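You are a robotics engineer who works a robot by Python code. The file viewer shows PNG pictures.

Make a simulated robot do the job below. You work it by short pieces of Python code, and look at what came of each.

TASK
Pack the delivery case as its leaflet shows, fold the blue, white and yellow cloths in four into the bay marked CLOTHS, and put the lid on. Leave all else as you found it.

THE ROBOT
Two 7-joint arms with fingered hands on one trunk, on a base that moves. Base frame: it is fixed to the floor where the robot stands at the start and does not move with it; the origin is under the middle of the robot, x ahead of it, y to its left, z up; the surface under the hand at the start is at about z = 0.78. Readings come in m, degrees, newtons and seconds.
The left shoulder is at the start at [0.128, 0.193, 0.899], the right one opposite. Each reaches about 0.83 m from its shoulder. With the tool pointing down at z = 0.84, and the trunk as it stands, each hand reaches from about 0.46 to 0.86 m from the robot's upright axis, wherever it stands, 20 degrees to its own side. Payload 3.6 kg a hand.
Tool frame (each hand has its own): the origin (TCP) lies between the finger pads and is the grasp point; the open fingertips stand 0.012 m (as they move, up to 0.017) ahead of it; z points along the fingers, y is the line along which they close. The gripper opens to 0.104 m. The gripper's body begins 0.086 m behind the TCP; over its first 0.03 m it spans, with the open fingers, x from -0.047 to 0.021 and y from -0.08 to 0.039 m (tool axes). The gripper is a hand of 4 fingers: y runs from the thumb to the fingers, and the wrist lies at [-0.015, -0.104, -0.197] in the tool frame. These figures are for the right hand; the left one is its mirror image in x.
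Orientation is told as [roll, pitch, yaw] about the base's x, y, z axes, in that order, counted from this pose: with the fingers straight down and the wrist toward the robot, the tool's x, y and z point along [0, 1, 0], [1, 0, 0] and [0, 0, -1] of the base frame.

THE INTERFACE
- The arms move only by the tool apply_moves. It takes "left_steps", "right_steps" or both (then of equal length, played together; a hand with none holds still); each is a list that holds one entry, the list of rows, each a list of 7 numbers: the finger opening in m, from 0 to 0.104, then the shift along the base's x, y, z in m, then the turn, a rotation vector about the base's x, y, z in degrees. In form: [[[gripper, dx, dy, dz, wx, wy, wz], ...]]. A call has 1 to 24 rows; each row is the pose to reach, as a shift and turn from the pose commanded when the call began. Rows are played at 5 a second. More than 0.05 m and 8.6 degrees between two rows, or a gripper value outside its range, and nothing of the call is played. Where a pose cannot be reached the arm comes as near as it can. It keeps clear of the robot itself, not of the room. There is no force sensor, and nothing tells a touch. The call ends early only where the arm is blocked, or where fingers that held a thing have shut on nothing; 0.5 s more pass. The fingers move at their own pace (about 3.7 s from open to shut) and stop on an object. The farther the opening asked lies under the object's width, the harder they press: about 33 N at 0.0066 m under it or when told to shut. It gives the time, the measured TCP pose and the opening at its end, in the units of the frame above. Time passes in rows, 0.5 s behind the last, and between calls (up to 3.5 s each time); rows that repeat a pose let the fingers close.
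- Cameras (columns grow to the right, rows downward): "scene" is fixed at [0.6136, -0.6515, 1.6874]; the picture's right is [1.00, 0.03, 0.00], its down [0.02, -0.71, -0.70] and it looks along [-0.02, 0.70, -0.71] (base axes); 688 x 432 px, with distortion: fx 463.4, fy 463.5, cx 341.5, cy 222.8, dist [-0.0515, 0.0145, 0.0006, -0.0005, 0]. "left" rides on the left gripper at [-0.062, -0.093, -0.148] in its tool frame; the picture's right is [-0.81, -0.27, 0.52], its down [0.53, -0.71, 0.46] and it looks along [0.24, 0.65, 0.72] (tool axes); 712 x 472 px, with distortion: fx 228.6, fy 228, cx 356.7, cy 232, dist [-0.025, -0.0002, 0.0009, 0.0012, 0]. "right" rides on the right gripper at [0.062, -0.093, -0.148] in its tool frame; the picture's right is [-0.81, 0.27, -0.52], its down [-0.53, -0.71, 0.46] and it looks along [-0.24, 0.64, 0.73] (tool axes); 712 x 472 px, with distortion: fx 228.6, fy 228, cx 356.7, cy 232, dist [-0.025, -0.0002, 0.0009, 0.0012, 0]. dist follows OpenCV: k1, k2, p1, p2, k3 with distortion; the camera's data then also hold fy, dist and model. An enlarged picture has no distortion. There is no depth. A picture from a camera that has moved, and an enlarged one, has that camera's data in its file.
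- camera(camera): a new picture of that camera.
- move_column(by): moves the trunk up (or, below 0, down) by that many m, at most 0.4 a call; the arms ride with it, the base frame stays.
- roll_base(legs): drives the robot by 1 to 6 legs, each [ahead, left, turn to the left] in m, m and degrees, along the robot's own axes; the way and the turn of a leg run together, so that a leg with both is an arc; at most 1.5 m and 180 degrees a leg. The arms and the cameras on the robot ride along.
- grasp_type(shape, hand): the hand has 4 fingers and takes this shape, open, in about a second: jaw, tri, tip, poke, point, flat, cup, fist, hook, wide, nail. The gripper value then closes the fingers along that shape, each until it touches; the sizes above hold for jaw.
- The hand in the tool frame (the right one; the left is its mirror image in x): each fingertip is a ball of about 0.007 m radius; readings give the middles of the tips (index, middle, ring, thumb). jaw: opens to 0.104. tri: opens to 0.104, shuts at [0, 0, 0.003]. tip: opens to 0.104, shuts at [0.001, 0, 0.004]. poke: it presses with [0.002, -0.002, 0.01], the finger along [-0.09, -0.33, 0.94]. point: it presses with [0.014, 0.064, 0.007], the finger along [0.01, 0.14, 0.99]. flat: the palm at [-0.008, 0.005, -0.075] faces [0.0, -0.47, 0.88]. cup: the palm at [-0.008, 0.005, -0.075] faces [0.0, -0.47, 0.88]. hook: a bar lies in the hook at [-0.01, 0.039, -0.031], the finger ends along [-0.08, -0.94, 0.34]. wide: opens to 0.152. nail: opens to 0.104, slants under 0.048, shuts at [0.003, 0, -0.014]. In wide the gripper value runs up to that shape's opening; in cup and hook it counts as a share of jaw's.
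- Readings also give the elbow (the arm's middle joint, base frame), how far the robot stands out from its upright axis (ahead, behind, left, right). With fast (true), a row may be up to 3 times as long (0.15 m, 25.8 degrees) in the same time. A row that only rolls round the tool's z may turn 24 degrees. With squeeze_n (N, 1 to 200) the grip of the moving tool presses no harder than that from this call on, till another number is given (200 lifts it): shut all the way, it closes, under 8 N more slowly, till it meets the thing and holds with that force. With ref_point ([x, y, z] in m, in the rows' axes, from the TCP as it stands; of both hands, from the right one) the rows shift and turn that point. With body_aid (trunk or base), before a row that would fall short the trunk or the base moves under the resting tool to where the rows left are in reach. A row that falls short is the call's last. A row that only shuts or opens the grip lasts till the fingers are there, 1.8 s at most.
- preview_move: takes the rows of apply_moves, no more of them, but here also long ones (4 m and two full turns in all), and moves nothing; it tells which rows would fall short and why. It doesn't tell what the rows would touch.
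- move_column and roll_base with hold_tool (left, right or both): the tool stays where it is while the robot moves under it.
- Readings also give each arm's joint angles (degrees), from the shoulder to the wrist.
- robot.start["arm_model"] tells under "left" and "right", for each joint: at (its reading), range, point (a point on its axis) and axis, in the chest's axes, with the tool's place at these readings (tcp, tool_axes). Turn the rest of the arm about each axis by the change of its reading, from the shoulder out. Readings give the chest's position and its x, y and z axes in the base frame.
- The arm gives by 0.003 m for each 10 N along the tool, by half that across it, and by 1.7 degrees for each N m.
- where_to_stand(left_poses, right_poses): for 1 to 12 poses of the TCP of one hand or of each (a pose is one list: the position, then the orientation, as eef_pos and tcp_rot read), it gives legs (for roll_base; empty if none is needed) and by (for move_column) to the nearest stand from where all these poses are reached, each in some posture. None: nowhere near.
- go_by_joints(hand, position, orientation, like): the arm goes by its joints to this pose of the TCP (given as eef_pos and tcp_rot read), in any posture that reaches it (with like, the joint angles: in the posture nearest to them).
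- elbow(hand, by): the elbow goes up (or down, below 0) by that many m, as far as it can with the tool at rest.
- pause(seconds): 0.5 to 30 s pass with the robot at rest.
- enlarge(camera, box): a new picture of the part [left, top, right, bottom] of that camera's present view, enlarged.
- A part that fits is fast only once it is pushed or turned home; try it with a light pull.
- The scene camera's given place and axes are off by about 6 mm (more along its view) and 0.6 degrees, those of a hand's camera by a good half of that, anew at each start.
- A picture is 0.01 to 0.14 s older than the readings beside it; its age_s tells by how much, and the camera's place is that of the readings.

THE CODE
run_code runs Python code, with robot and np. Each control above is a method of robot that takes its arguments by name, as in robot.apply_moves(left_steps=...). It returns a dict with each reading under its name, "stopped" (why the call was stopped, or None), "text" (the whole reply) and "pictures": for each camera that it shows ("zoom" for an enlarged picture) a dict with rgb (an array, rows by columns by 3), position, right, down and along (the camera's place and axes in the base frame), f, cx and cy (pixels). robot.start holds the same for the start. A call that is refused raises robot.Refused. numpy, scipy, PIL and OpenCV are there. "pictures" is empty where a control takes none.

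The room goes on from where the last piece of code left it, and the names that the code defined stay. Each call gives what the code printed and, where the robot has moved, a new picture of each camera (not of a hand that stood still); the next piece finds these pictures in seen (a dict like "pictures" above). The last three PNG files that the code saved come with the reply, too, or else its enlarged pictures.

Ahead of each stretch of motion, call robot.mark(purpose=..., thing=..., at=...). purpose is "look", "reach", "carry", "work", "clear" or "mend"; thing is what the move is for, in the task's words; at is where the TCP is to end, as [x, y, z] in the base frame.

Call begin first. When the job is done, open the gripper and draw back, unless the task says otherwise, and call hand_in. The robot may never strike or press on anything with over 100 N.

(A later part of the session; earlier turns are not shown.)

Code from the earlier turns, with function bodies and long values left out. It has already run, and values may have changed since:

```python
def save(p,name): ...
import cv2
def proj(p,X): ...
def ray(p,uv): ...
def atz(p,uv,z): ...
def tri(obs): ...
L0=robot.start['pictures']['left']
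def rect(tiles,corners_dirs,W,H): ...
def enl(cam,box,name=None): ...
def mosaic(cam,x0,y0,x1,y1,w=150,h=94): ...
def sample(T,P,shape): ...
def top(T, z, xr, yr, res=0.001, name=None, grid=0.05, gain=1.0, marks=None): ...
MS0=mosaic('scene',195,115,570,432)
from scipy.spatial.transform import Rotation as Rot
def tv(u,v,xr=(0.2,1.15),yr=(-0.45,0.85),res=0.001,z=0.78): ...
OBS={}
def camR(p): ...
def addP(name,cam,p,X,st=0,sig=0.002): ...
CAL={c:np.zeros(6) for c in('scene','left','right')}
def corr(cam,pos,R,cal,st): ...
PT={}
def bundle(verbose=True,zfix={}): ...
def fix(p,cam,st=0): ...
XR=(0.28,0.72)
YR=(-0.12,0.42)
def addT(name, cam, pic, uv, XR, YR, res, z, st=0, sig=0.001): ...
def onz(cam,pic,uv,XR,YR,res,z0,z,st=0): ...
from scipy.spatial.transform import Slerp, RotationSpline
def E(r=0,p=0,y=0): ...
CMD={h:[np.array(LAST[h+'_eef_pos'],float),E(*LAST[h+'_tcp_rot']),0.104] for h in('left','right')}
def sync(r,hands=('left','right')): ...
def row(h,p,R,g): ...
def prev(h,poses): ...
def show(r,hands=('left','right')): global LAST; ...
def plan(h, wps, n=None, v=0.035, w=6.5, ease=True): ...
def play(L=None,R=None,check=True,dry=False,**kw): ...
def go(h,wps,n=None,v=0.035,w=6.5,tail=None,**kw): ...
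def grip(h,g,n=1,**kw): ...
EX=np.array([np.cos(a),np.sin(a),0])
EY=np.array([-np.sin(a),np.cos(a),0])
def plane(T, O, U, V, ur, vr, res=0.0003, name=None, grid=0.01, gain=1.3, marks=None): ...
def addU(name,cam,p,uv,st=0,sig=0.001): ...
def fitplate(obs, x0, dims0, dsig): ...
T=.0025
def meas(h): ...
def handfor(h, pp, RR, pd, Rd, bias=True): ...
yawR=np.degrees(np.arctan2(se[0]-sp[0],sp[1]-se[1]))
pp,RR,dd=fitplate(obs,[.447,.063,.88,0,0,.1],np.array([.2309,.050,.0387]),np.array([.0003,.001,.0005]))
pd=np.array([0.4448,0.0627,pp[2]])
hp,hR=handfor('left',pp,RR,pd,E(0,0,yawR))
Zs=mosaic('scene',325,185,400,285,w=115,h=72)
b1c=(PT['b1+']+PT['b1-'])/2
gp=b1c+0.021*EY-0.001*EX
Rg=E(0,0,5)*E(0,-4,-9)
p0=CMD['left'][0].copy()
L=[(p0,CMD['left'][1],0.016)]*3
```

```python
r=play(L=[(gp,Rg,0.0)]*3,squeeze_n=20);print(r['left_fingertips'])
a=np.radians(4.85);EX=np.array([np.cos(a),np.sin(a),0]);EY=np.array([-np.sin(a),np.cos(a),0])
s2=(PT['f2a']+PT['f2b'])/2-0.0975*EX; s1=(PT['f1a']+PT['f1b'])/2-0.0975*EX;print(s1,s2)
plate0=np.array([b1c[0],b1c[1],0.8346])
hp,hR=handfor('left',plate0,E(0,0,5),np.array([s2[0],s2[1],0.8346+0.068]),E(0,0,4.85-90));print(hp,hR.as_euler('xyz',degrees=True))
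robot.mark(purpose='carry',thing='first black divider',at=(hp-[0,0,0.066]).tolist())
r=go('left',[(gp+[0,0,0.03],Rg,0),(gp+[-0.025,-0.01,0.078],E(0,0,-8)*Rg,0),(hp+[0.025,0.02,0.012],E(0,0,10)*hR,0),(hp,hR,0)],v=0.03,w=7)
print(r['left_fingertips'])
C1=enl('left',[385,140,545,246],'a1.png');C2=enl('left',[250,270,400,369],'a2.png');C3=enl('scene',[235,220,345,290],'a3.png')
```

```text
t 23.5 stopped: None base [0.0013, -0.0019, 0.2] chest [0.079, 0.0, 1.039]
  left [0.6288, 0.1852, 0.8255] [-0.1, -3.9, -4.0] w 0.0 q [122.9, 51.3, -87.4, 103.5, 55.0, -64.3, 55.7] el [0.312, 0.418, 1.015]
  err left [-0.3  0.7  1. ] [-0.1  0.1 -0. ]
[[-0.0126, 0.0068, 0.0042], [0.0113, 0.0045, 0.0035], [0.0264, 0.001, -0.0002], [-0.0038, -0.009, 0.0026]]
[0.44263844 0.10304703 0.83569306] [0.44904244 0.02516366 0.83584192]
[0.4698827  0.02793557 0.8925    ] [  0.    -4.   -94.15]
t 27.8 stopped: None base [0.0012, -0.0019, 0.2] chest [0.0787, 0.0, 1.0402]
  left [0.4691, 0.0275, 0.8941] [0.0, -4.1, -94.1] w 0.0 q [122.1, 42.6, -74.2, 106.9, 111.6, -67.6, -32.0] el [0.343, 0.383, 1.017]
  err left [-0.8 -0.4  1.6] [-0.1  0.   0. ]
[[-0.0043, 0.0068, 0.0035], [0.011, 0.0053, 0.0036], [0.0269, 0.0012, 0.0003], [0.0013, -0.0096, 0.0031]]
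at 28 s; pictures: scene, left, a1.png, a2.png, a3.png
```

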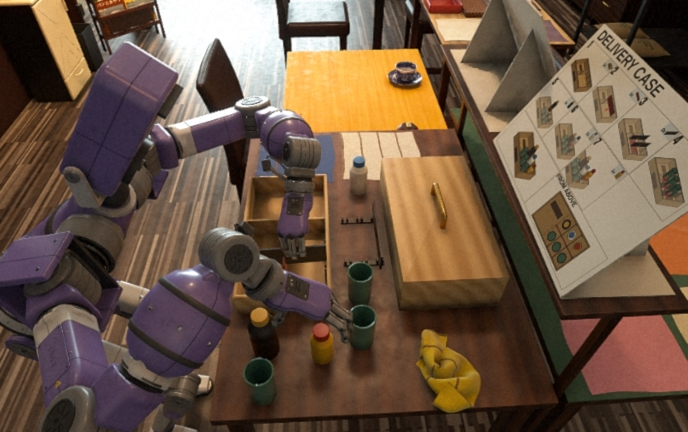

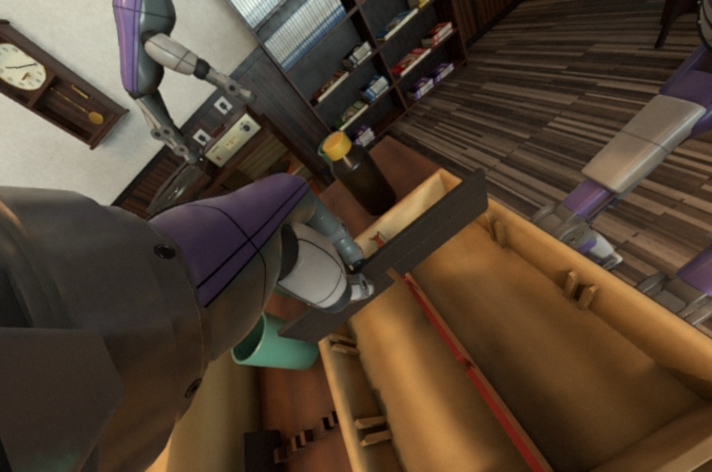

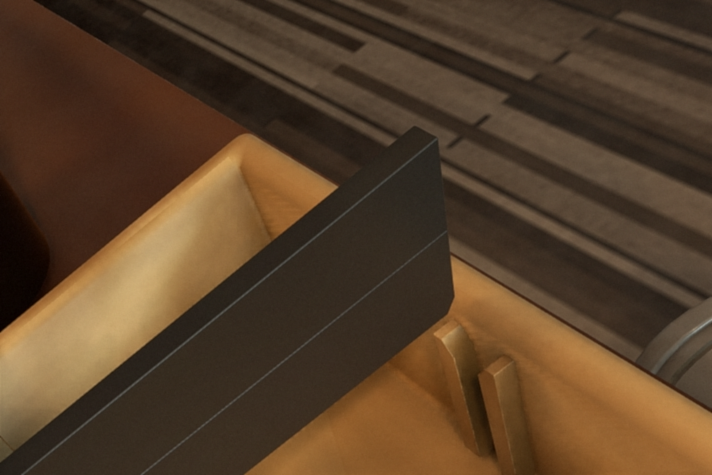

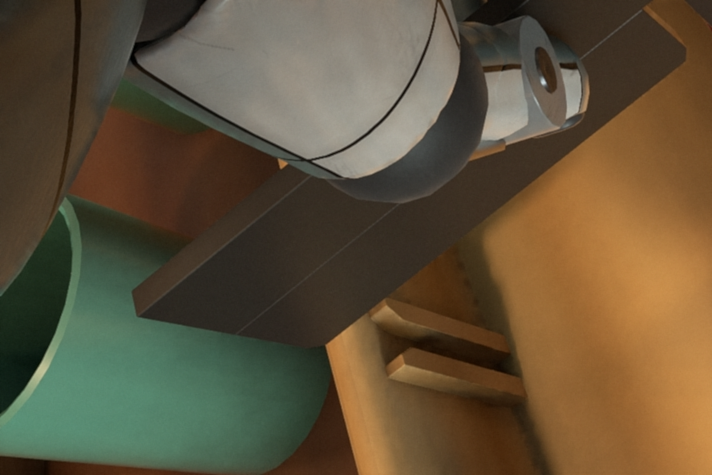

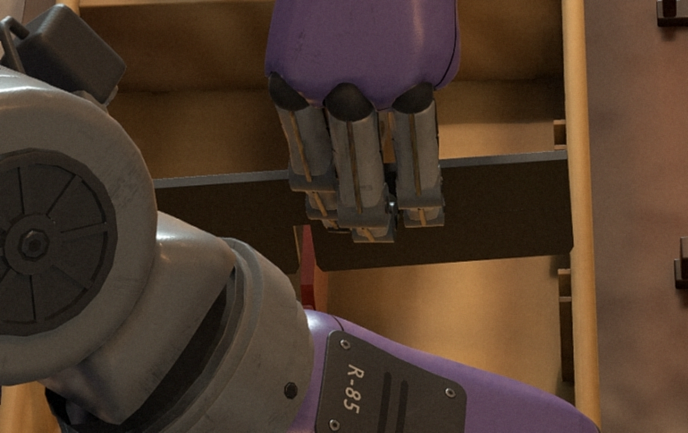

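```python
C4=enl('left',[470,200,630,306],'a1.png');C5=enl('left',[310,366,470,472],'a2.png');C6=enl('left',[330,200,440,273],'a3.png')
```

```text
at 28 s; pictures: a1.png, a2.png, a3.png
```

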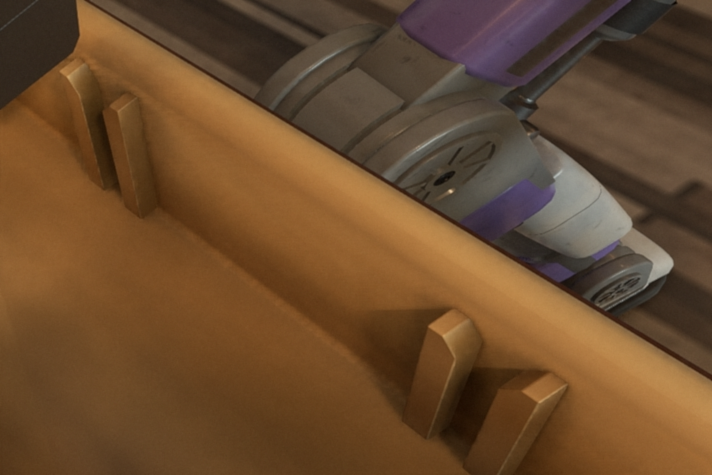

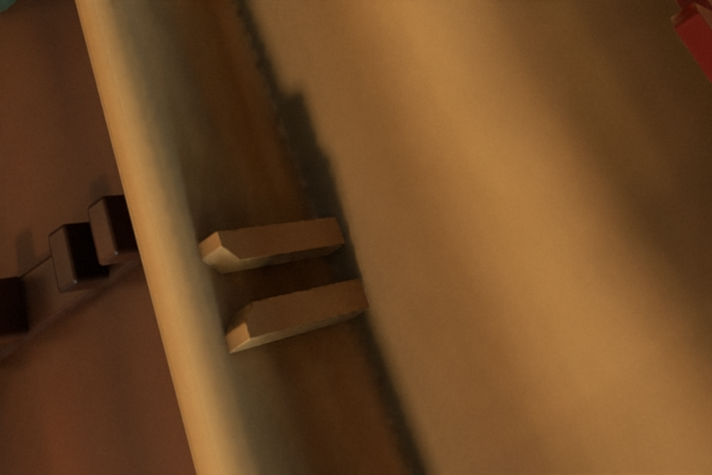

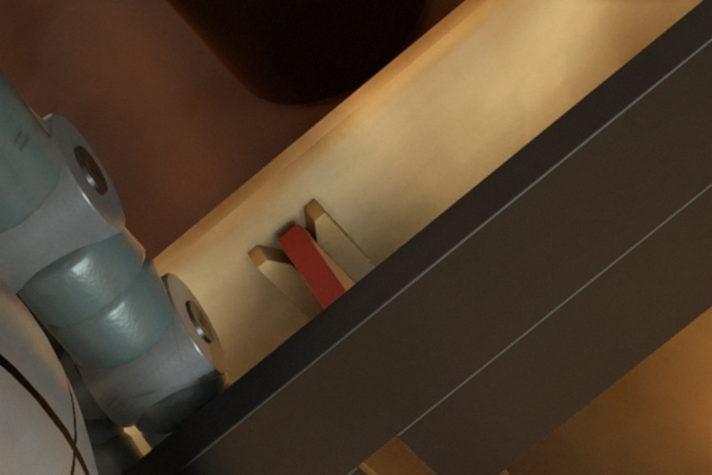

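```python
def shift(TA,TB,z,xr,yr,res=0.0002):
    A=top(TA,z,xr,yr,res=res,grid=0).astype(np.float32).mean(2);B=top(TB,z,xr,yr,res=res,grid=0).astype(np.float32).mean(2)
    A=cv2.GaussianBlur(A,(0,0),1.5)-cv2.GaussianBlur(A,(0,0),10);B=cv2.GaussianBlur(B,(0,0),1.5)-cv2.GaussianBlur(B,(0,0),10)
    m=30;c=cv2.matchTemplate(B,A[m:-m,m:-m],cv2.TM_CCOEFF_NORMED);_,mx,_,l=cv2.minMaxLoc(c)
    return round(-(l[1]-m)*res*1000,1),round(-(l[0]-m)*res*1000,1),round(mx,2)
Mn=mosaic('scene',235,165,345,300,w=150,h=94)
print(shift(fix(MS0,'scene'),fix(Mn,'scene'),.838,(.525,.565),(.01,.055)),shift(fix(MS0,'scene'),fix(Mn,'scene'),.843,(.50,.55),(.33,.385)),shift(fix(MS0,'scene'),fix(Mn,'scene'),.843,(.29,.34),(.32,.375)))
```

```text
(-0.2, -0.6, 0.91) (0.2, -0.6, 0.97) (0.2, -0.4, 0.95)
at 28 s; pictures: 165_zoom.png, 166_zoom.png
```

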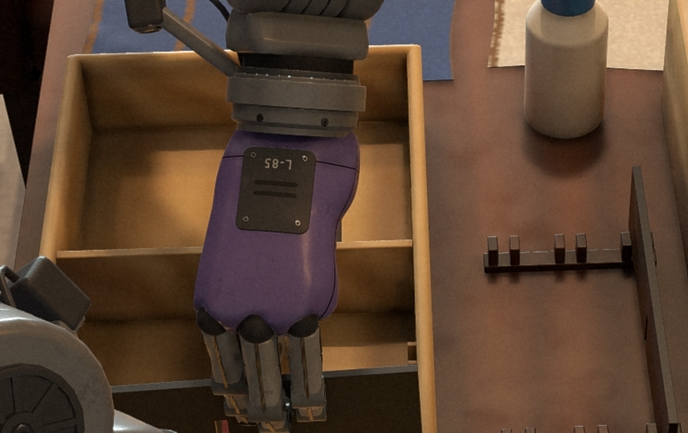

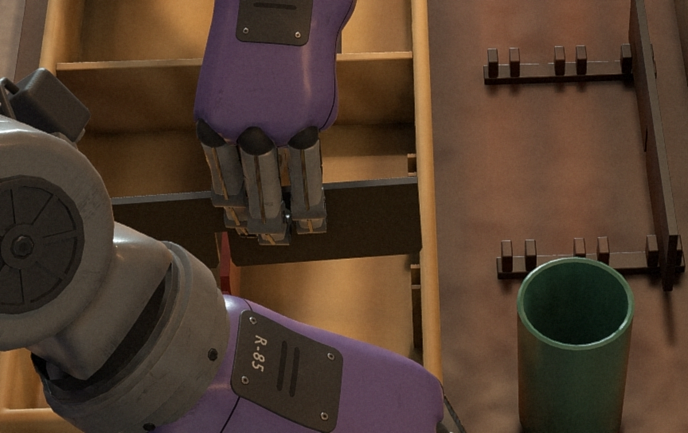

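```python
for n in('lab1','lab2','f1a','f1b','f2a','f2b','pa','pb','parF','parN','cFR','ea','eb'):
    OBS[n]=[(c,p+np.array([0,-.0006,0]),R,d,s,g) for c,p,R,d,s,g in OBS[n]]
addU('f2b','left',C2,(378,309));addU('f2a','left',C2,(396,365));addU('f2a','scene',C3,(564,271),sig=.0005);addU('f2b','scene',C3,(565,299),sig=.0005)
addU('f1b','left',C5,(208,245));addU('f1a','left',C5,(237,337));addU('ea','left',C6,(257,256));addU('eb','left',C6,(314,209))
_c=dict(CAL); CAL['left']=np.array([0,-.001,.0006,*np.radians([-.01,-.03,.13])])
L0s=dict(L0);L0s['position']=L0['position']+[0,-.0006,0]
addT('n1a','left',L0,(795,936),XR,YR,.0004,.843,sig=.002);addT('n1b','left',L0,(827,933),XR,YR,.0004,.843,sig=.002);CAL.update(_c)
for n in('n1a','n1b'): OBS[n]=[(c,p+np.array([0,-.0006,0]),R,d,s,g) for c,p,R,d,s,g in OBS[n]]
addU('n1b','left',C4,(448,322));addU('n1a','left',C4,(546,386))
bundle()
c1,c2,c3=fix(C1,'left'),fix(C2,'left'),fix(C3,'scene')
def blackobs(c1,c2,c3,a,b,c):
    F1=[lambda d:(-T,-d[0]/2,0),lambda d:(T,-d[0]/2,0),lambda d:(-T,-d[0]/2,-d[1]/2),lambda d:(-T,-d[0]/2+.002,-d[1])]
    F2=[lambda d:(-T,d[0]/2,0),lambda d:(T,d[0]/2,0),lambda d:(-T,d[0]/2,-d[1]/2),lambda d:(-T,d[0]/2-.002,-d[1])]
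    F3=[lambda d:(T,d[0]/2,0),lambda d:(-T,d[0]/2,0),lambda d:(T,d[0]/2-.002,-d[1]),lambda d:(T,0,-d[1]/2)]
    return [(p,u,f) for p,U,F in((c1,a,F1),(c2,b,F2),(c3,c,F3)) for u,f in zip(U,F) if u]
obs=blackobs(c1,c2,c3,[(437,138),(415,126),(448,231),(447,314)],[(137,316),(132,291),(236,334),(325,346)],[(567,160),(567,151),(569,253),(299,226)])
pp,RR,dd=fitplate(obs,[.447,.025,.9,0,0,-1.48],np.array([.199,.050]),np.array([.002,.001]))
for s in(1,-1): print('bottom corner',(pp+RR.apply([0,s*dd[0]/2,-dd[1]])).round(4))
zr=np.mean([PT[k][2] for k in('f2a','f2b','n1a','n1b')])
n2=atz(c1,[(499,365),(448,328)],zr);print(n2,n2.mean(0),(PT['f2a']+PT['f2b'])/2)
```

```text
tab [ 1.0347 -0.2588  0.7757] [1.3, 1.6, 2.3]
lidb [ 0.7202 -0.0463  0.7772] [0.4, 0.3]
lidt [ 0.7201 -0.047   0.8896] [0.7, 0.6, 0.7]
hf1 [0.8226 0.1172 0.8904] [0.3, 0.1, 0.4]
hf2 [0.8131 0.238  0.8895] [0.7, 0.3, 0.3]
lab1 [0.4796 0.3291 0.7866] [0.1, 0.0, 0.0]
lab2 [0.4443 0.3263 0.786 ] [0.6, 0.1, 0.1]
blue [0.5287 0.6446 0.784 ] [0.7, 0.4]
ytip [ 0.7508 -0.1828  0.7784] [0.5, 0.8, 0.8]
cup1 [ 0.6272 -0.0096  0.8708] [0.3, 0.1, 0.1]
cup2 [ 0.6323 -0.1265  0.8709] [0.4, 0.4, 0.3]
cup3 [ 0.4359 -0.2562  0.8697] [0.2, 0.1]
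ycap [ 0.5495 -0.1667  0.879 ] [0.3, 0.1]
dcap [ 0.4276 -0.158   0.9125] [0.8, 0.2]
f1a [0.5387 0.1167 0.8361] [0.2, 0.5, 0.1, 0.2, 0.1]
f1b [0.54   0.1031 0.8362] [0.3, 0.9, 0.0, 0.2, 0.1]
f2a [0.5452 0.0389 0.8358] [0.3, 0.6, 0.1, 0.6, 0.1, 0.4]
f2b [0.5464 0.0258 0.8355] [0.1, 0.2, 0.2, 0.4, 0.2, 0.1, 0.1]
pa [0.4417 0.1769 0.8359] [0.4, 0.2]
pb [0.4277 0.1762 0.836 ] [0.3, 0.8, 0.3, 0.3]
red+ [0.5821 0.274  0.8337] [0.2, 0.0, 0.1]
red- [0.6014 0.0464 0.8339] [0.3, 0.1, 0.1]
b1+ [0.6228 0.2623 0.8343] [0.2, 0.1]
b1- [0.6402 0.0639 0.8337] [0.4, 0.1, 0.2]
b2+ [0.6631 0.2658 0.8339] [0.4, 0.1, 0.3]
b2- [0.6798 0.0673 0.8339] [0.5, 0.2, 0.3]
parF [0.5346 0.1904 0.8395] [0.4, 0.2, 0.5]
parN [0.3342 0.174  0.8398] [0.0, 0.0]
cFR [ 0.5637 -0.0527  0.8421] [0.4, 0.2, 0.5, 0.5]
ea [ 0.4608 -0.0503  0.8364] [0.2, 0.4, 0.1]
eb [ 0.4473 -0.0515  0.8364] [0.3, 0.1, 0.3, 0.3, 0.1]
n1a [0.3428 0.1005 0.8364] [0.1, 0.0]
n1b [0.3432 0.0863 0.8335] [0.3, 0.0]
scene [-4.4  2.4 -8.6] [-0.   -0.19 -0.07]
left [-1.6  0.4  1.1] [0.08 0.26 0.18]
right [ 0.1  1.5 -0.4] [-0.12  0.1  -0.23]
pos [0.4489 0.0271 0.9022] rot [  1.36  -4.07 -83.85] dims [0.2    0.0492] res [0.1 0.2 0.  0.2 0.1 0.2 0.2 0.2 0.  0.3 0.1 1.2]
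bottom corner [0.5498 0.0346 0.8555]
bottom corner [0.351  0.0128 0.8507]
[[0.34911812 0.02236552 0.83530558]
 [0.3498156  0.00863196 0.83530558]] [0.34946686 0.01549874 0.83530558] [0.54579424 0.03233984 0.83565572]
at 28 s; pictures: none, as the robot has not moved
```

```python
sf=(PT['f2a']+PT['f2b'])/2;sn=n2.mean(0);sc=(sf+sn)/2;yw=np.degrees(np.arctan2(sf[1]-sn[1],sf[0]-sn[0]));print(sc,yw)
hp,hR=handfor('left',pp,RR,np.array([sc[0],sc[1],0.846+dd[1]]),E(0,0,yw-90))
L=plan('left',[(hp,hR,0)],n=3)+[(hp-[0,0,z],hR,0) for z in(0.003,0.007,0.011)]
r=play(L=L)
C1=enl('left',[385,140,545,246],'a1.png');C2=enl('left',[250,270,400,369],'a2.png');C3=enl('scene',[235,220,345,290],'a3.png')
```

```text
[0.44763055 0.02391929 0.83548065] 4.902868789802678
t 29.5 stopped: None base [0.0013, -0.0019, 0.2] chest [0.0789, 0.0, 1.0402]
  left [0.4686, 0.0252, 0.8753] [-2.2, -0.6, -95.1] w 0.0 q [121.7, 40.0, -76.1, 104.9, 110.3, -70.0, -31.6] el [0.352, 0.371, 1.014]
  err left [0.2 0.2 1.3] [-0.3  0.2  0.3]
at 30 s; pictures: scene, left, a1.png, a2.png, a3.png
```

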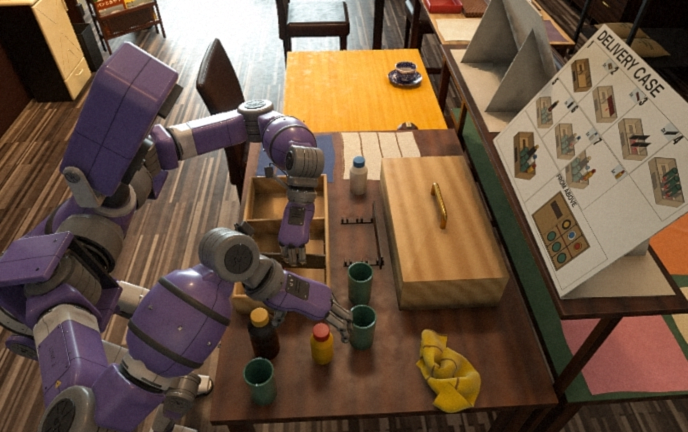

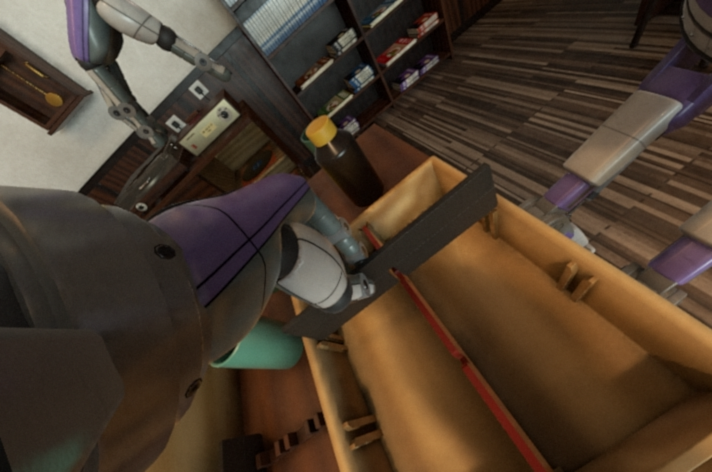

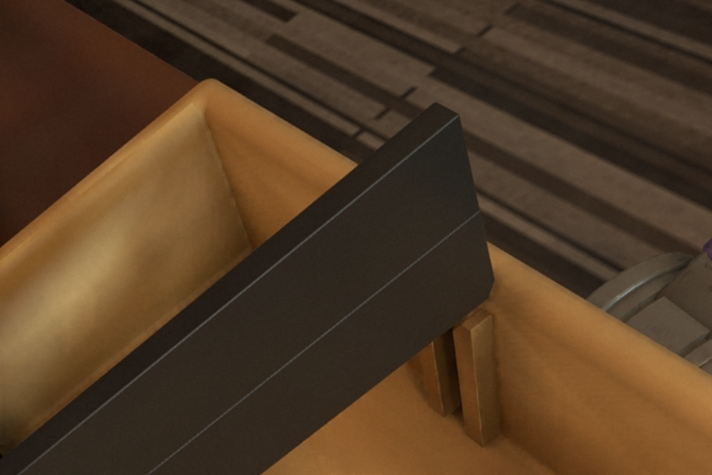

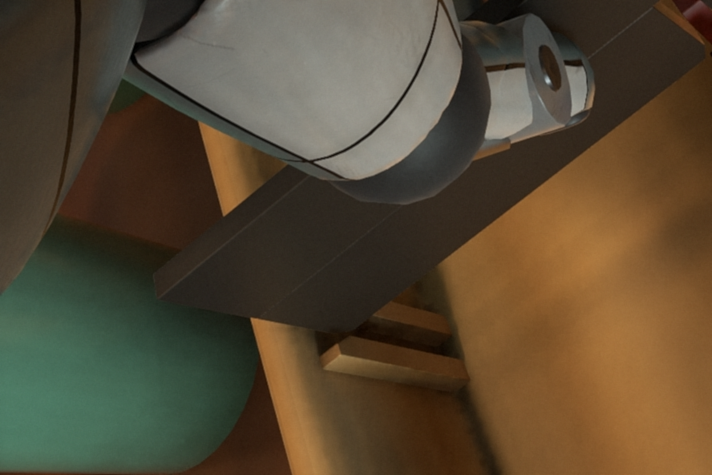

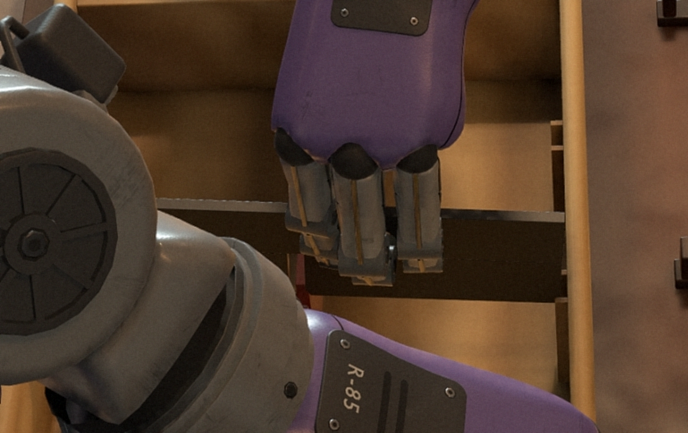

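```python
c1,c2,c3=fix(C1,'left'),fix(C2,'left'),fix(C3,'scene')
obs=blackobs(c1,c2,c3,[(458,115),(436,102),(479,211),(489,297)],[(157,298),(153,275),(262,316),None],[(564,221),(564,212),None,None])
pp,RR,dd=fitplate(obs,[.447,.025,.9,0,0,-1.48],np.array([.2,.0495]),np.array([.0005,.0005]))
for s in(1,-1): print('bottom corner',(pp+RR.apply([0,s*dd[0]/2,-dd[1]])).round(4))
print('near rib',atz(c1,[(474,320)],zr),'far rib',atz(c2,[(330,357)],zr),PT['f2a'])
Mn=mosaic('scene',235,165,345,300,w=150,h=94)
print(shift(fix(MS0,'scene'),fix(Mn,'scene'),.838,(.525,.565),(.09,.135)),shift(fix(MS0,'scene'),fix(Mn,'scene'),.843,(.50,.55),(.33,.385)),shift(fix(MS0,'scene'),fix(Mn,'scene'),.843,(.29,.34),(.32,.375)))
top([c1,c2],0.838,(0.32,0.40),(-0.02,0.05),res=0.0001,name='t1.png',gain=1.3,grid=0.01)
top([c1,c2],0.836,(0.50,0.58),(-0.0,0.07),res=0.0001,name='t2.png',gain=1.3,grid=0.01);
```

```text
pos [0.4473 0.025  0.885 ] rot [ -3.64   1.57 -87.13] dims [0.1998 0.0496] res [0.3 0.2 0.2 0.3 0.3 0.2 0.7 0.5 0.1]
bottom corner [0.5437 0.0313 0.8292]
bottom corner [0.3445 0.021  0.8419]
near rib [[0.34860463 0.02253509 0.83530558]] far rib [[0.54416658 0.03875929 0.83530558]] [0.54515118 0.03892813 0.8357727 ]
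(-1.2, -1.0, 0.95) (0.0, -1.0, 0.76) (0.0, 0.0, 0.97)
at 30 s; pictures: t1.png, t2.png
```

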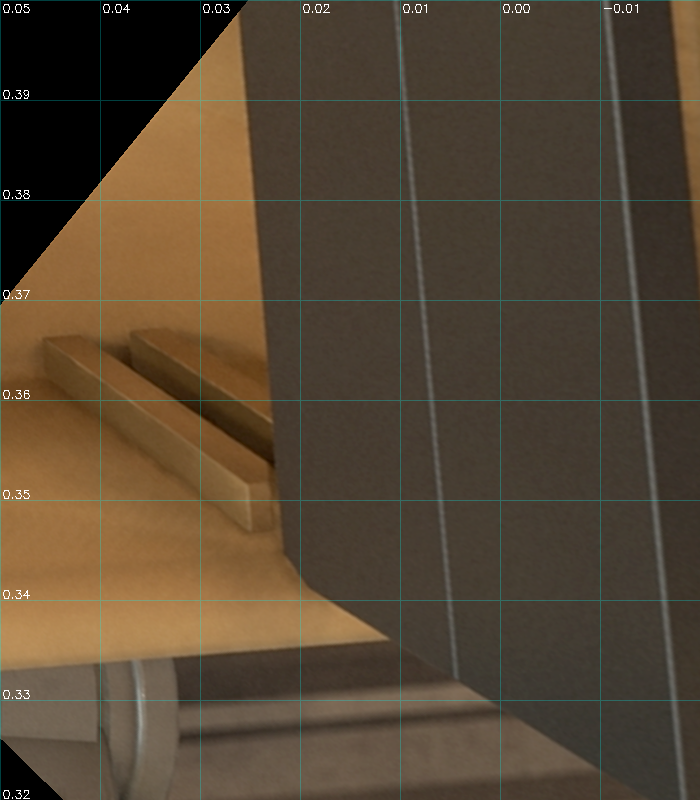

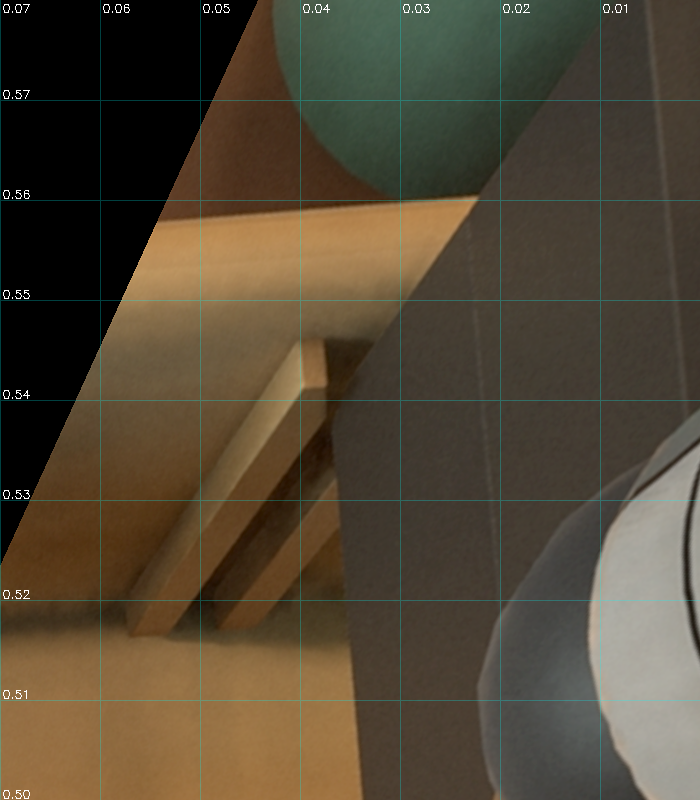

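```python
sc=np.array([0.4469,0.0240,0.]);yw=4.8
Ra=E(-3,0,yw-90);corner=sc-0.0992*EX+[0,0,0.8432]
hpA,hRA=handfor('left',pp,RR,corner-Ra.apply([0,-dd[0]/2,-dd[1]]),Ra)
hpB,hRB=handfor('left',pp,RR,sc+0.0004*EX+[0,0,0.8315+dd[1]],E(0,0,yw-90))
print(hpA-CMD['left'][0],hpB-CMD['left'][0])
robot.mark(purpose='mend',thing='first black divider',at=hpB.tolist())
r=go('left',[(hpA,hRA,0),(hpB,hRB,0)],n=6)
C1=enl('left',[385,140,545,246],'a1.png');C2=enl('left',[250,270,400,369],'a2.png');C3=enl('scene',[235,220,345,290],'a3.png')
```

```text
[ 0.00291596 -0.00036638  0.00273027] [ 0.0006762  -0.00046723 -0.00254919]
t 31.1 stopped: None base [0.0012, -0.0019, 0.2] chest [0.0791, 0.0, 1.0385]
  left [0.4683, 0.0243, 0.8725] [1.5, -1.6, -93.5] w 0.0 q [122.6, 42.3, -77.4, 109.1, 107.3, -65.4, -29.7] el [0.345, 0.381, 1.016]
  err left [-0.8 -0.2  1.1] [-0.3  0.3  0. ]
at 31 s; pictures: scene, left, a1.png, a2.png, a3.png
```

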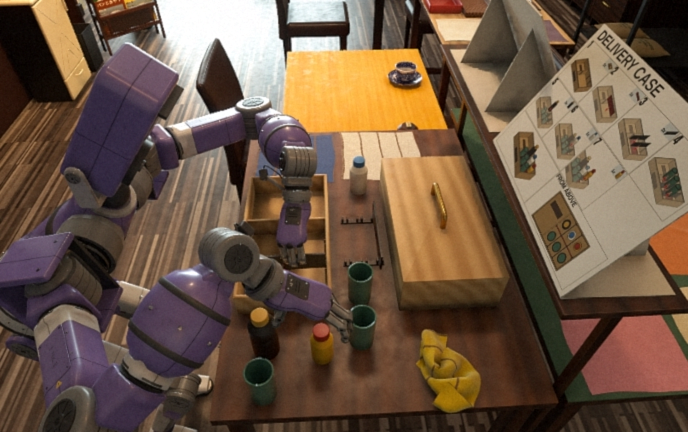

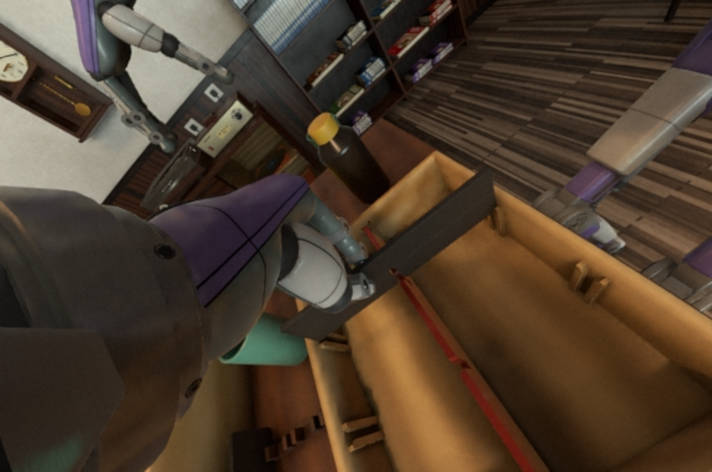

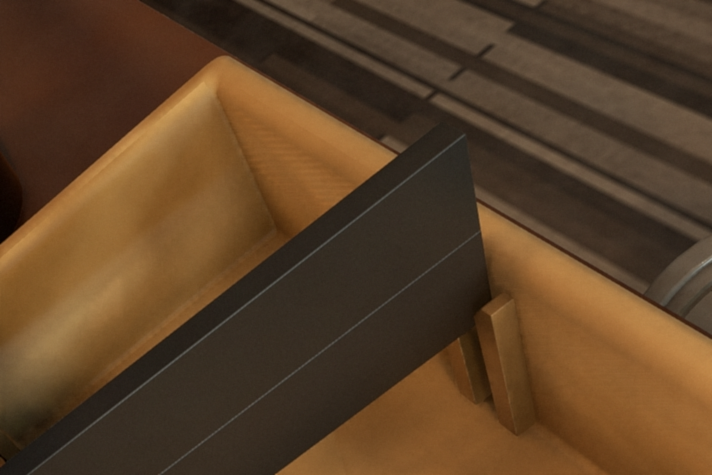

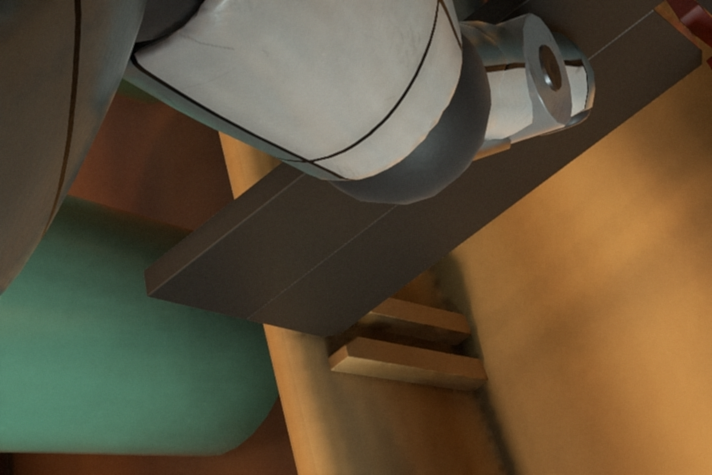

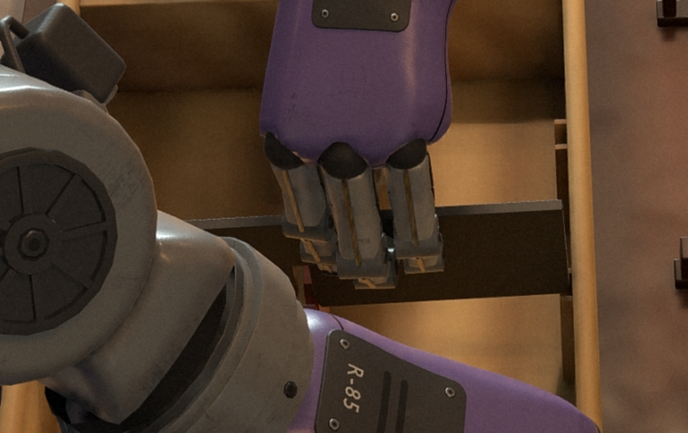

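```python
c1,c2,c3=fix(C1,'left'),fix(C2,'left'),fix(C3,'scene')
obs=blackobs(c1,c2,c3,[(465,133),(443,121),(480,231),None],[(147,295),(145,271),(249,319),None],[(562,208),(562,199),None,None])
pp,RR,dd=fitplate(obs,[.447,.025,.9,0,0,-1.48],np.array([.2,.0495]),np.array([.0005,.0005]))
for s in(1,-1): print('bottom corner',(pp+RR.apply([0,s*dd[0]/2,-dd[1]])).round(4))
nr=atz(c1,[(497,303)],zr)[0];fr=atz(c2,[(340,355)],zr)[0];print(nr,fr)
sc=(nr+fr)/2-0.0066*EY;yw=np.degrees(np.arctan2(fr[1]-nr[1],fr[0]-nr[0]));print(sc,yw)
hp,hR=handfor('left',pp,RR,np.array([sc[0],sc[1],pp[2]]),E(0,0,yw-90));print(hp-CMD['left'][0],(hR*CMD['left'][1].inv()).as_rotvec(degrees=True))
if np.linalg.norm(hp-CMD['left'][0])<0.003:
    D=pp[2]-0.8355
    robot.mark(purpose='carry',thing='first black divider',at=(hp-[0,0,D]).tolist())
    r=play(L=[(hp-[0,0,D*s],hR,0) for s in(0.05,0.13,0.25,0.4,0.55,0.7,0.83,0.93,1.0)])
    C1=enl('left',[385,140,545,246],'a1.png');C2=enl('left',[250,270,400,369],'a2.png');C3=enl('scene',[235,220,345,290],'a3.png')
```

```text
pos [0.4464 0.0239 0.8802] rot [ 2.080e+00 -6.000e-02 -8.533e+01] dims [0.2    0.0496] res [0.2 0.2 0.1 0.4 0.3 0.3 0.5 0.3]
bottom corner [0.5478 0.0322 0.8343]
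bottom corner [0.3487 0.0159 0.827 ]
[0.34965552 0.02253886 0.83530558] [0.54556934 0.03911562 0.83530558]
[0.44817044 0.02425087 0.83530558] 4.8364180203350715
[ 0.00138972  0.00037286 -0.0008139 ] [-0.11451079  2.07502397  0.1698128 ]
t 33.3 stopped: None base [0.0012, -0.0019, 0.2] chest [0.0791, 0.0, 1.0385]
  left [0.4701, 0.0251, 0.8276] [0.0, -1.7, -93.4] w 0.0 q [117.2, 42.2, -79.0, 107.9, 104.5, -62.8, -32.4] el [0.343, 0.381, 0.991]
  err left [-0.3  0.2  1.7] [-0.2 -0.3 -0.1]
at 33 s; pictures: scene, left, a1.png, a2.png, a3.png
```

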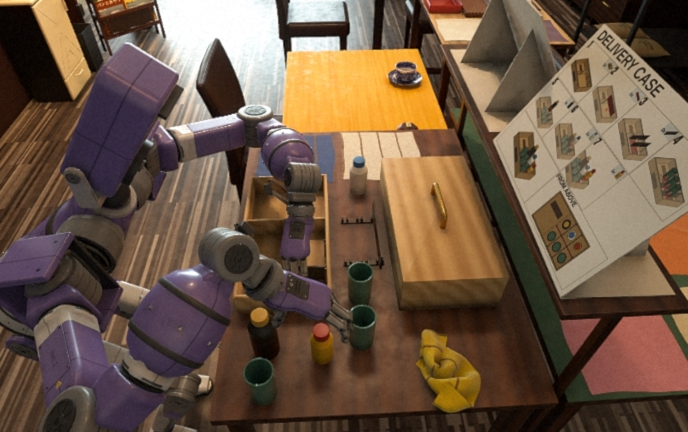

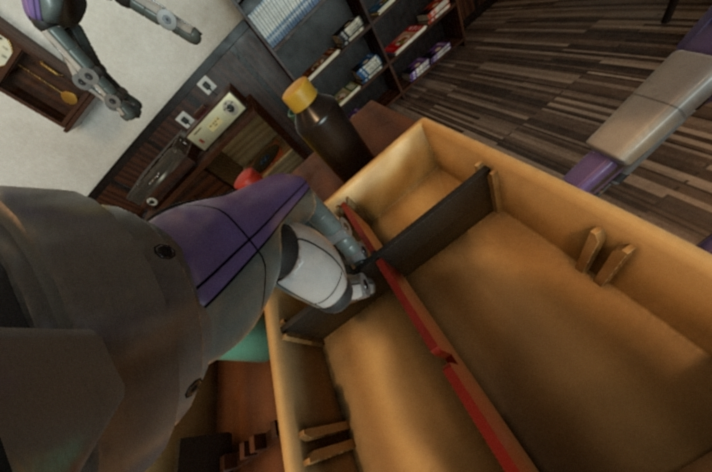

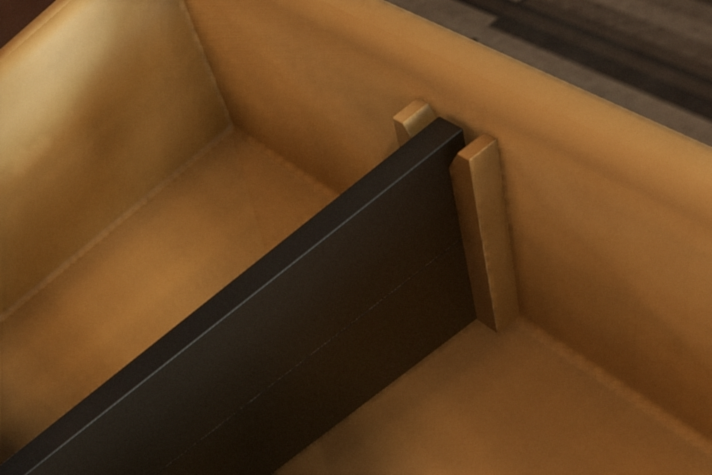

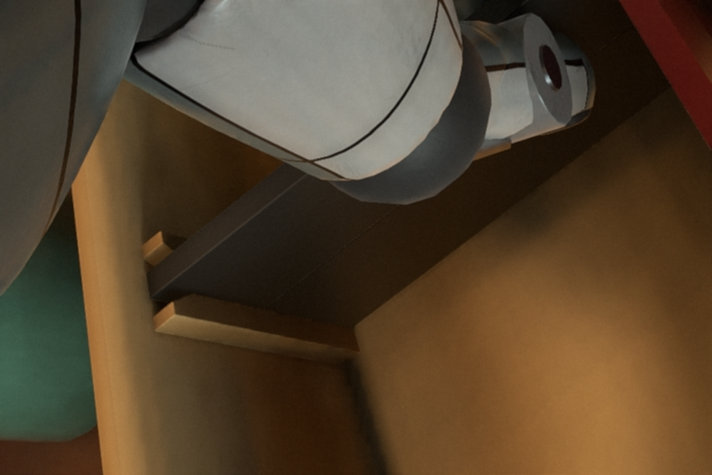

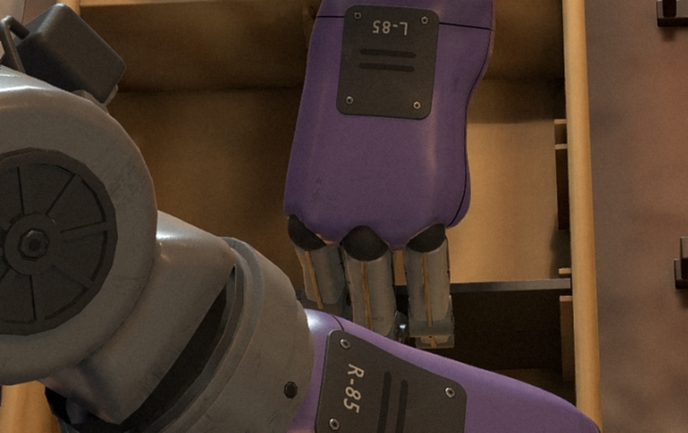

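```python
b2c=(PT['b2+']+PT['b2-'])/2
gp=b2c+0.021*EY-0.001*EX;gp[2]=0.8240
p0=CMD['left'][0].copy();R0_=CMD['left'][1]
robot.mark(purpose='clear',thing='first black divider',at=(p0+[0,0,0.05]).tolist())
r=play(L=[(p0,R0_,0.016)]*3,check=False)
robot.mark(purpose='reach',thing='second black divider',at=gp.tolist())
pre=gp-0.032*EX+[0,0,0.027]
L=plan('left',[(p0+[0.0,0,0.035],None,0.016),((p0+pre)/2+[0,0,0.05],E(0,0,-45)*Rg,0.016),(pre,Rg,0.016)],v=0.03,w=7)
L+=[(gp+s*EX+[0,0,0.026],Rg,0.016) for s in(-0.024,-0.016,-0.009,-0.002,0.003)]+[(gp+[0,0,0.022],Rg,0.016)]
r=play(L=L)
enl('left',[270,200,520,366],'a1.png');enl('scene',[320,170,430,260],'a2.png');
```

```text
t 34.8 stopped: None base [0.0012, -0.0019, 0.2] chest [0.0791, 0.0, 1.0385]
  left [0.47, 0.025, 0.8276] [0.0, -1.7, -93.4] w 0.0179 q [117.2, 42.2, -79.0, 107.9, 104.5, -62.8, -32.4] el [0.343, 0.381, 0.991]
  err left [-0.4  0.1  1.7] [-0.2 -0.3 -0.1]
t 40.8 stopped: None base [0.0013, -0.0019, 0.2] chest [0.0794, 0.0, 1.0375]
  left [0.6685, 0.1874, 0.8477] [-0.1, -4.2, -3.9] w 0.0175 q [125.3, 46.4, -86.1, 92.8, 59.5, -63.5, 48.9] el [0.332, 0.399, 1.022]
  err left [-0.2  0.   1.7] [-0.1 -0.2  0.1]
at 41 s; pictures: scene, left, a1.png, a2.png
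```

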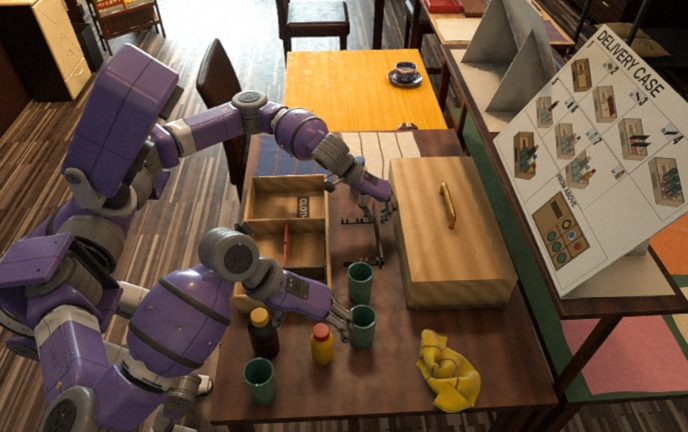

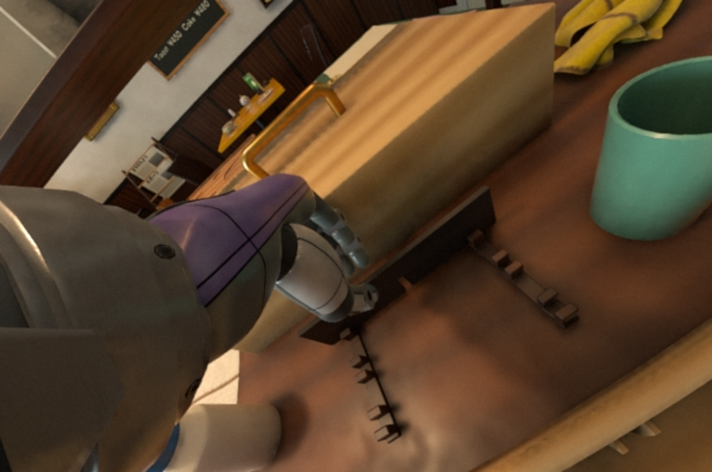

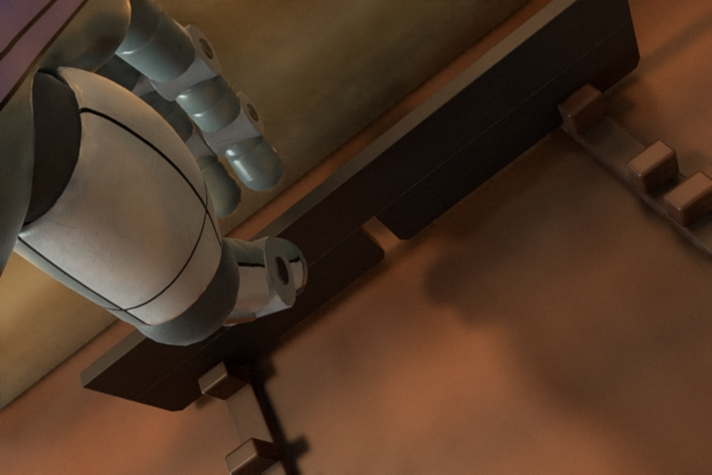

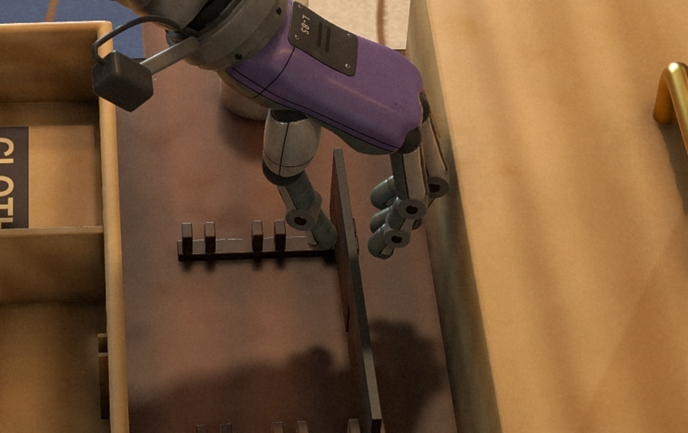

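```python
r=play(L=[(gp+[0,0,z],Rg,0.016) for z in(0.014,0.005,0)]+[(gp,Rg,0.0)]*3,squeeze_n=20);print(r['left_fingertips'])
s1=np.array([sc[0],sc[1],0])+0.0777*EY
plate0=np.array([b2c[0],b2c[1],0.8346])
hp,hR=handfor('left',plate0,E(0,0,5),np.array([s1[0],s1[1],0.8346+0.066]),E(-3,3,4.85-91));print(hp,hR.as_euler('xyz',degrees=True))
robot.mark(purpose='carry',thing='second black divider',at=(hp-[0,0,0.064]).tolist())
r=go('left',[(gp+[-0.002,0,0.03],Rg,0),(gp+[-0.035,-0.008,0.078],E(0,0,-6)*Rg,0),(hp+[0.025,0.01,0.012],E(0,0,12)*hR,0),(hp,hR,0)],v=0.03,w=7)
print(r['left_fingertips'])
C1=enl('left',[385,140,545,246],'a1.png');C2=enl('left',[250,270,400,369],'a2.png');C3=enl('scene',[235,200,345,270],'a3.png')
```

```text
t 43.4 stopped: None base [0.0012, -0.0019, 0.2] chest [0.0794, 0.0, 1.0375]
  left [0.6685, 0.1875, 0.8252] [-0.1, -4.1, -4.0] w 0.0023 q [122.8, 46.4, -86.6, 92.8, 57.2, -61.5, 49.9] el [0.331, 0.399, 1.0119]
  err left [-0.2  0.1  1.2] [-0.1 -0.1 -0. ]
[[-0.0059, 0.0078, 0.0041], [0.0097, 0.0061, 0.0034], [0.0283, 0.0032, 0.0003], [-0.0006, -0.0062, 0.0017]]
[0.4618696  0.10459543 0.88898081] [ -3.42996243  -1.49878343 -94.90680924]
t 47.9 stopped: None base [0.0012, -0.0019, 0.2] chest [0.0793, 0.0, 1.0377]
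  left [0.4611, 0.1045, 0.8904] [-3.4, -1.5, -95.1] w 0.0016 q [122.2, 52.0, -73.6, 106.4, 118.3, -75.5, -40.2] el [0.309, 0.421, 1.018]
  err left [-0.8 -0.1  1.4] [-0.  -0.  -0.2]
[[-0.0085, 0.0079, 0.0043], [0.0106, 0.0053, 0.0036], [0.0282, 0.002, -0.0004], [-0.0019, -0.0074, 0.002]]
at 48 s; pictures: scene, left, a1.png, a2.png, a3.png
```

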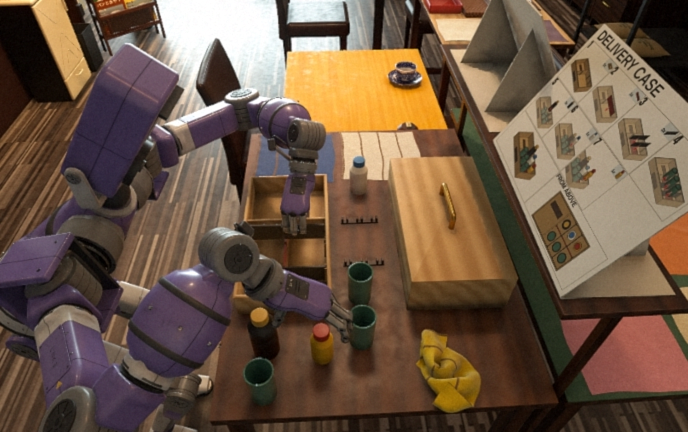

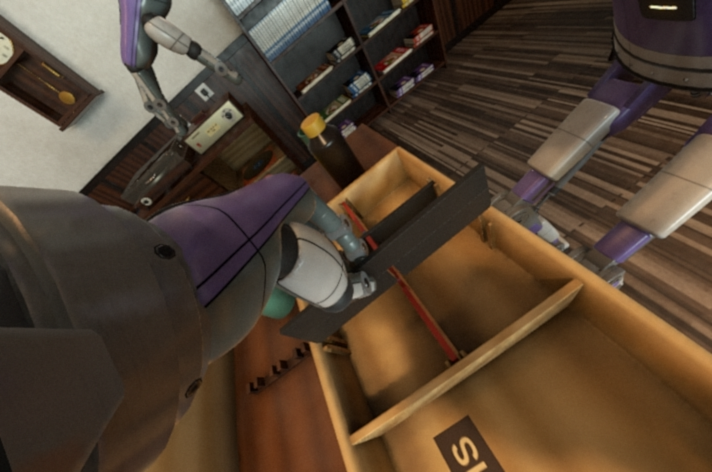

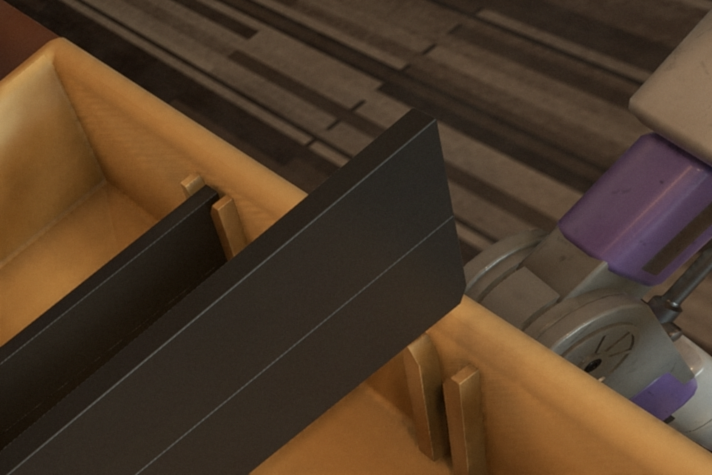

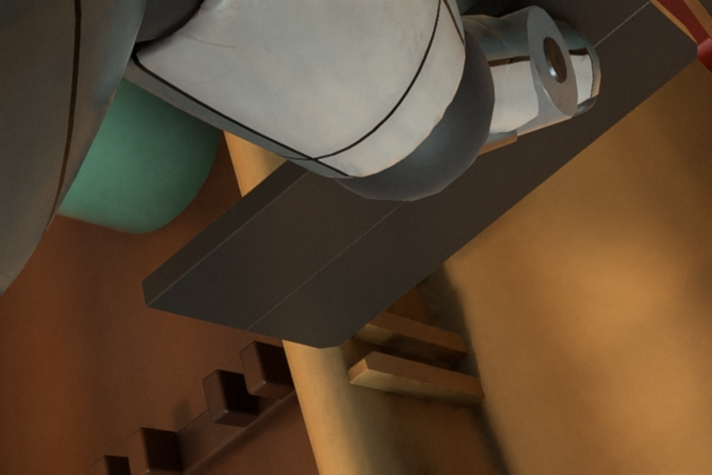

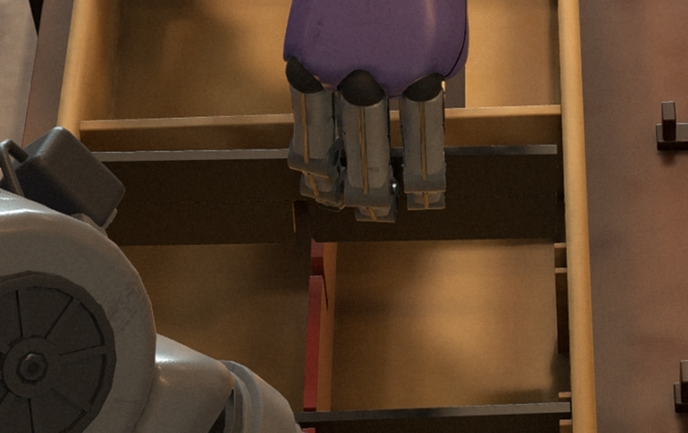

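```python
c1,c2,c3=fix(C1,'left'),fix(C2,'left'),fix(C3,'scene')
obs=blackobs(c1,c2,c3,[(436,120),(413,108),(453,216),(461,302)],[(146,306),(142,282),(246,330),(339,346)],[(556,153),(556,145),(556,238),None])
pp,RR,dd=fitplate(obs,[.442,.1,.9,0,0,-1.48],np.array([.2,.0495]),np.array([.0005,.0005]))
for s in(1,-1): print('bottom corner',(pp+RR.apply([0,s*dd[0]/2,-dd[1]])).round(4))
nr=atz(c1,[(464,374),(418,342)],zr);fr=atz(c2,[(357,372)],zr)[0];print(nr,fr,atz(c3,[(560,245),(561,271)],zr))
sc=(nr[0]+fr)/2-0.0066*EY;yw=np.degrees(np.arctan2(fr[1]-nr[0][1],fr[0]-nr[0][0]));print(sc,yw)
```

```text
pos [0.4399 0.1027 0.9003] rot [ -2.2    1.6  -84.64] dims [0.2001 0.0495] res [0.2 0.1 0.1 0.3 0.3 0.3 0.3 0.2 0.5 0.2 2.6]
bottom corner [0.5374 0.1133 0.847 ]
bottom corner [0.3383 0.0944 0.8547]
[[0.34283046 0.10036077 0.83530558]
 [0.34393841 0.08823232 0.83530558]] [0.5393985  0.117072   0.83530558] [[0.53907392 0.11768961 0.83530558]
 [0.54032733 0.10363324 0.83530558]]
[0.44167249 0.10214002 0.83530558] 4.859316737448394
at 48 s; pictures: none, as the robot has not moved
```

```python
sc[2]=0
Ra=E(-3,0,yw-90)
def viacorner(c): return handfor('left',pp,RR,c-Ra.apply([0,-dd[0]/2,-dd[1]]),Ra)
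P1=viacorner(sc-0.1018*EX+[0,0,0.854]);P2=viacorner(sc-0.1012*EX+[0,0,0.846]);P3=viacorner(sc-0.0990*EX+[0,0,0.8435])
P4=handfor('left',pp,RR,sc+0.0007*EX+[0,0,0.8345+dd[1]],E(-1,0,yw-90));P5=handfor('left',pp,RR,sc+0.0003*EX+[0,0,0.829+dd[1]],E(0,0,yw-90))
mid=lambda a,b:((a[0]+b[0])/2,Slerp([0,1],Rot.concatenate([a[1],b[1]]))(0.5))
r=play(L=[(p,R,0) for p,R in(P1,mid(P1,P2),P2,P3,mid(P3,P4),P4,P5)])
C1=enl('left',[385,140,545,246],'a1.png');C2=enl('left',[250,270,400,369],'a2.png');C3=enl('scene',[235,200,345,270],'a3.png')
```

```text
t 49.6 stopped: None base [0.0013, -0.0019, 0.2] chest [0.0791, -0.0, 1.0385]
  left [0.4644, 0.1036, 0.8695] [-1.1, -2.8, -95.5] w 0.0016 q [120.0, 53.5, -75.2, 107.8, 116.7, -71.1, -43.5] el [0.303, 0.427, 1.01]
  err left [-0.  -0.   1.5] [-0.1  0.1  0. ]
at 50 s; pictures: scene, left, a1.png, a2.png, a3.png
```

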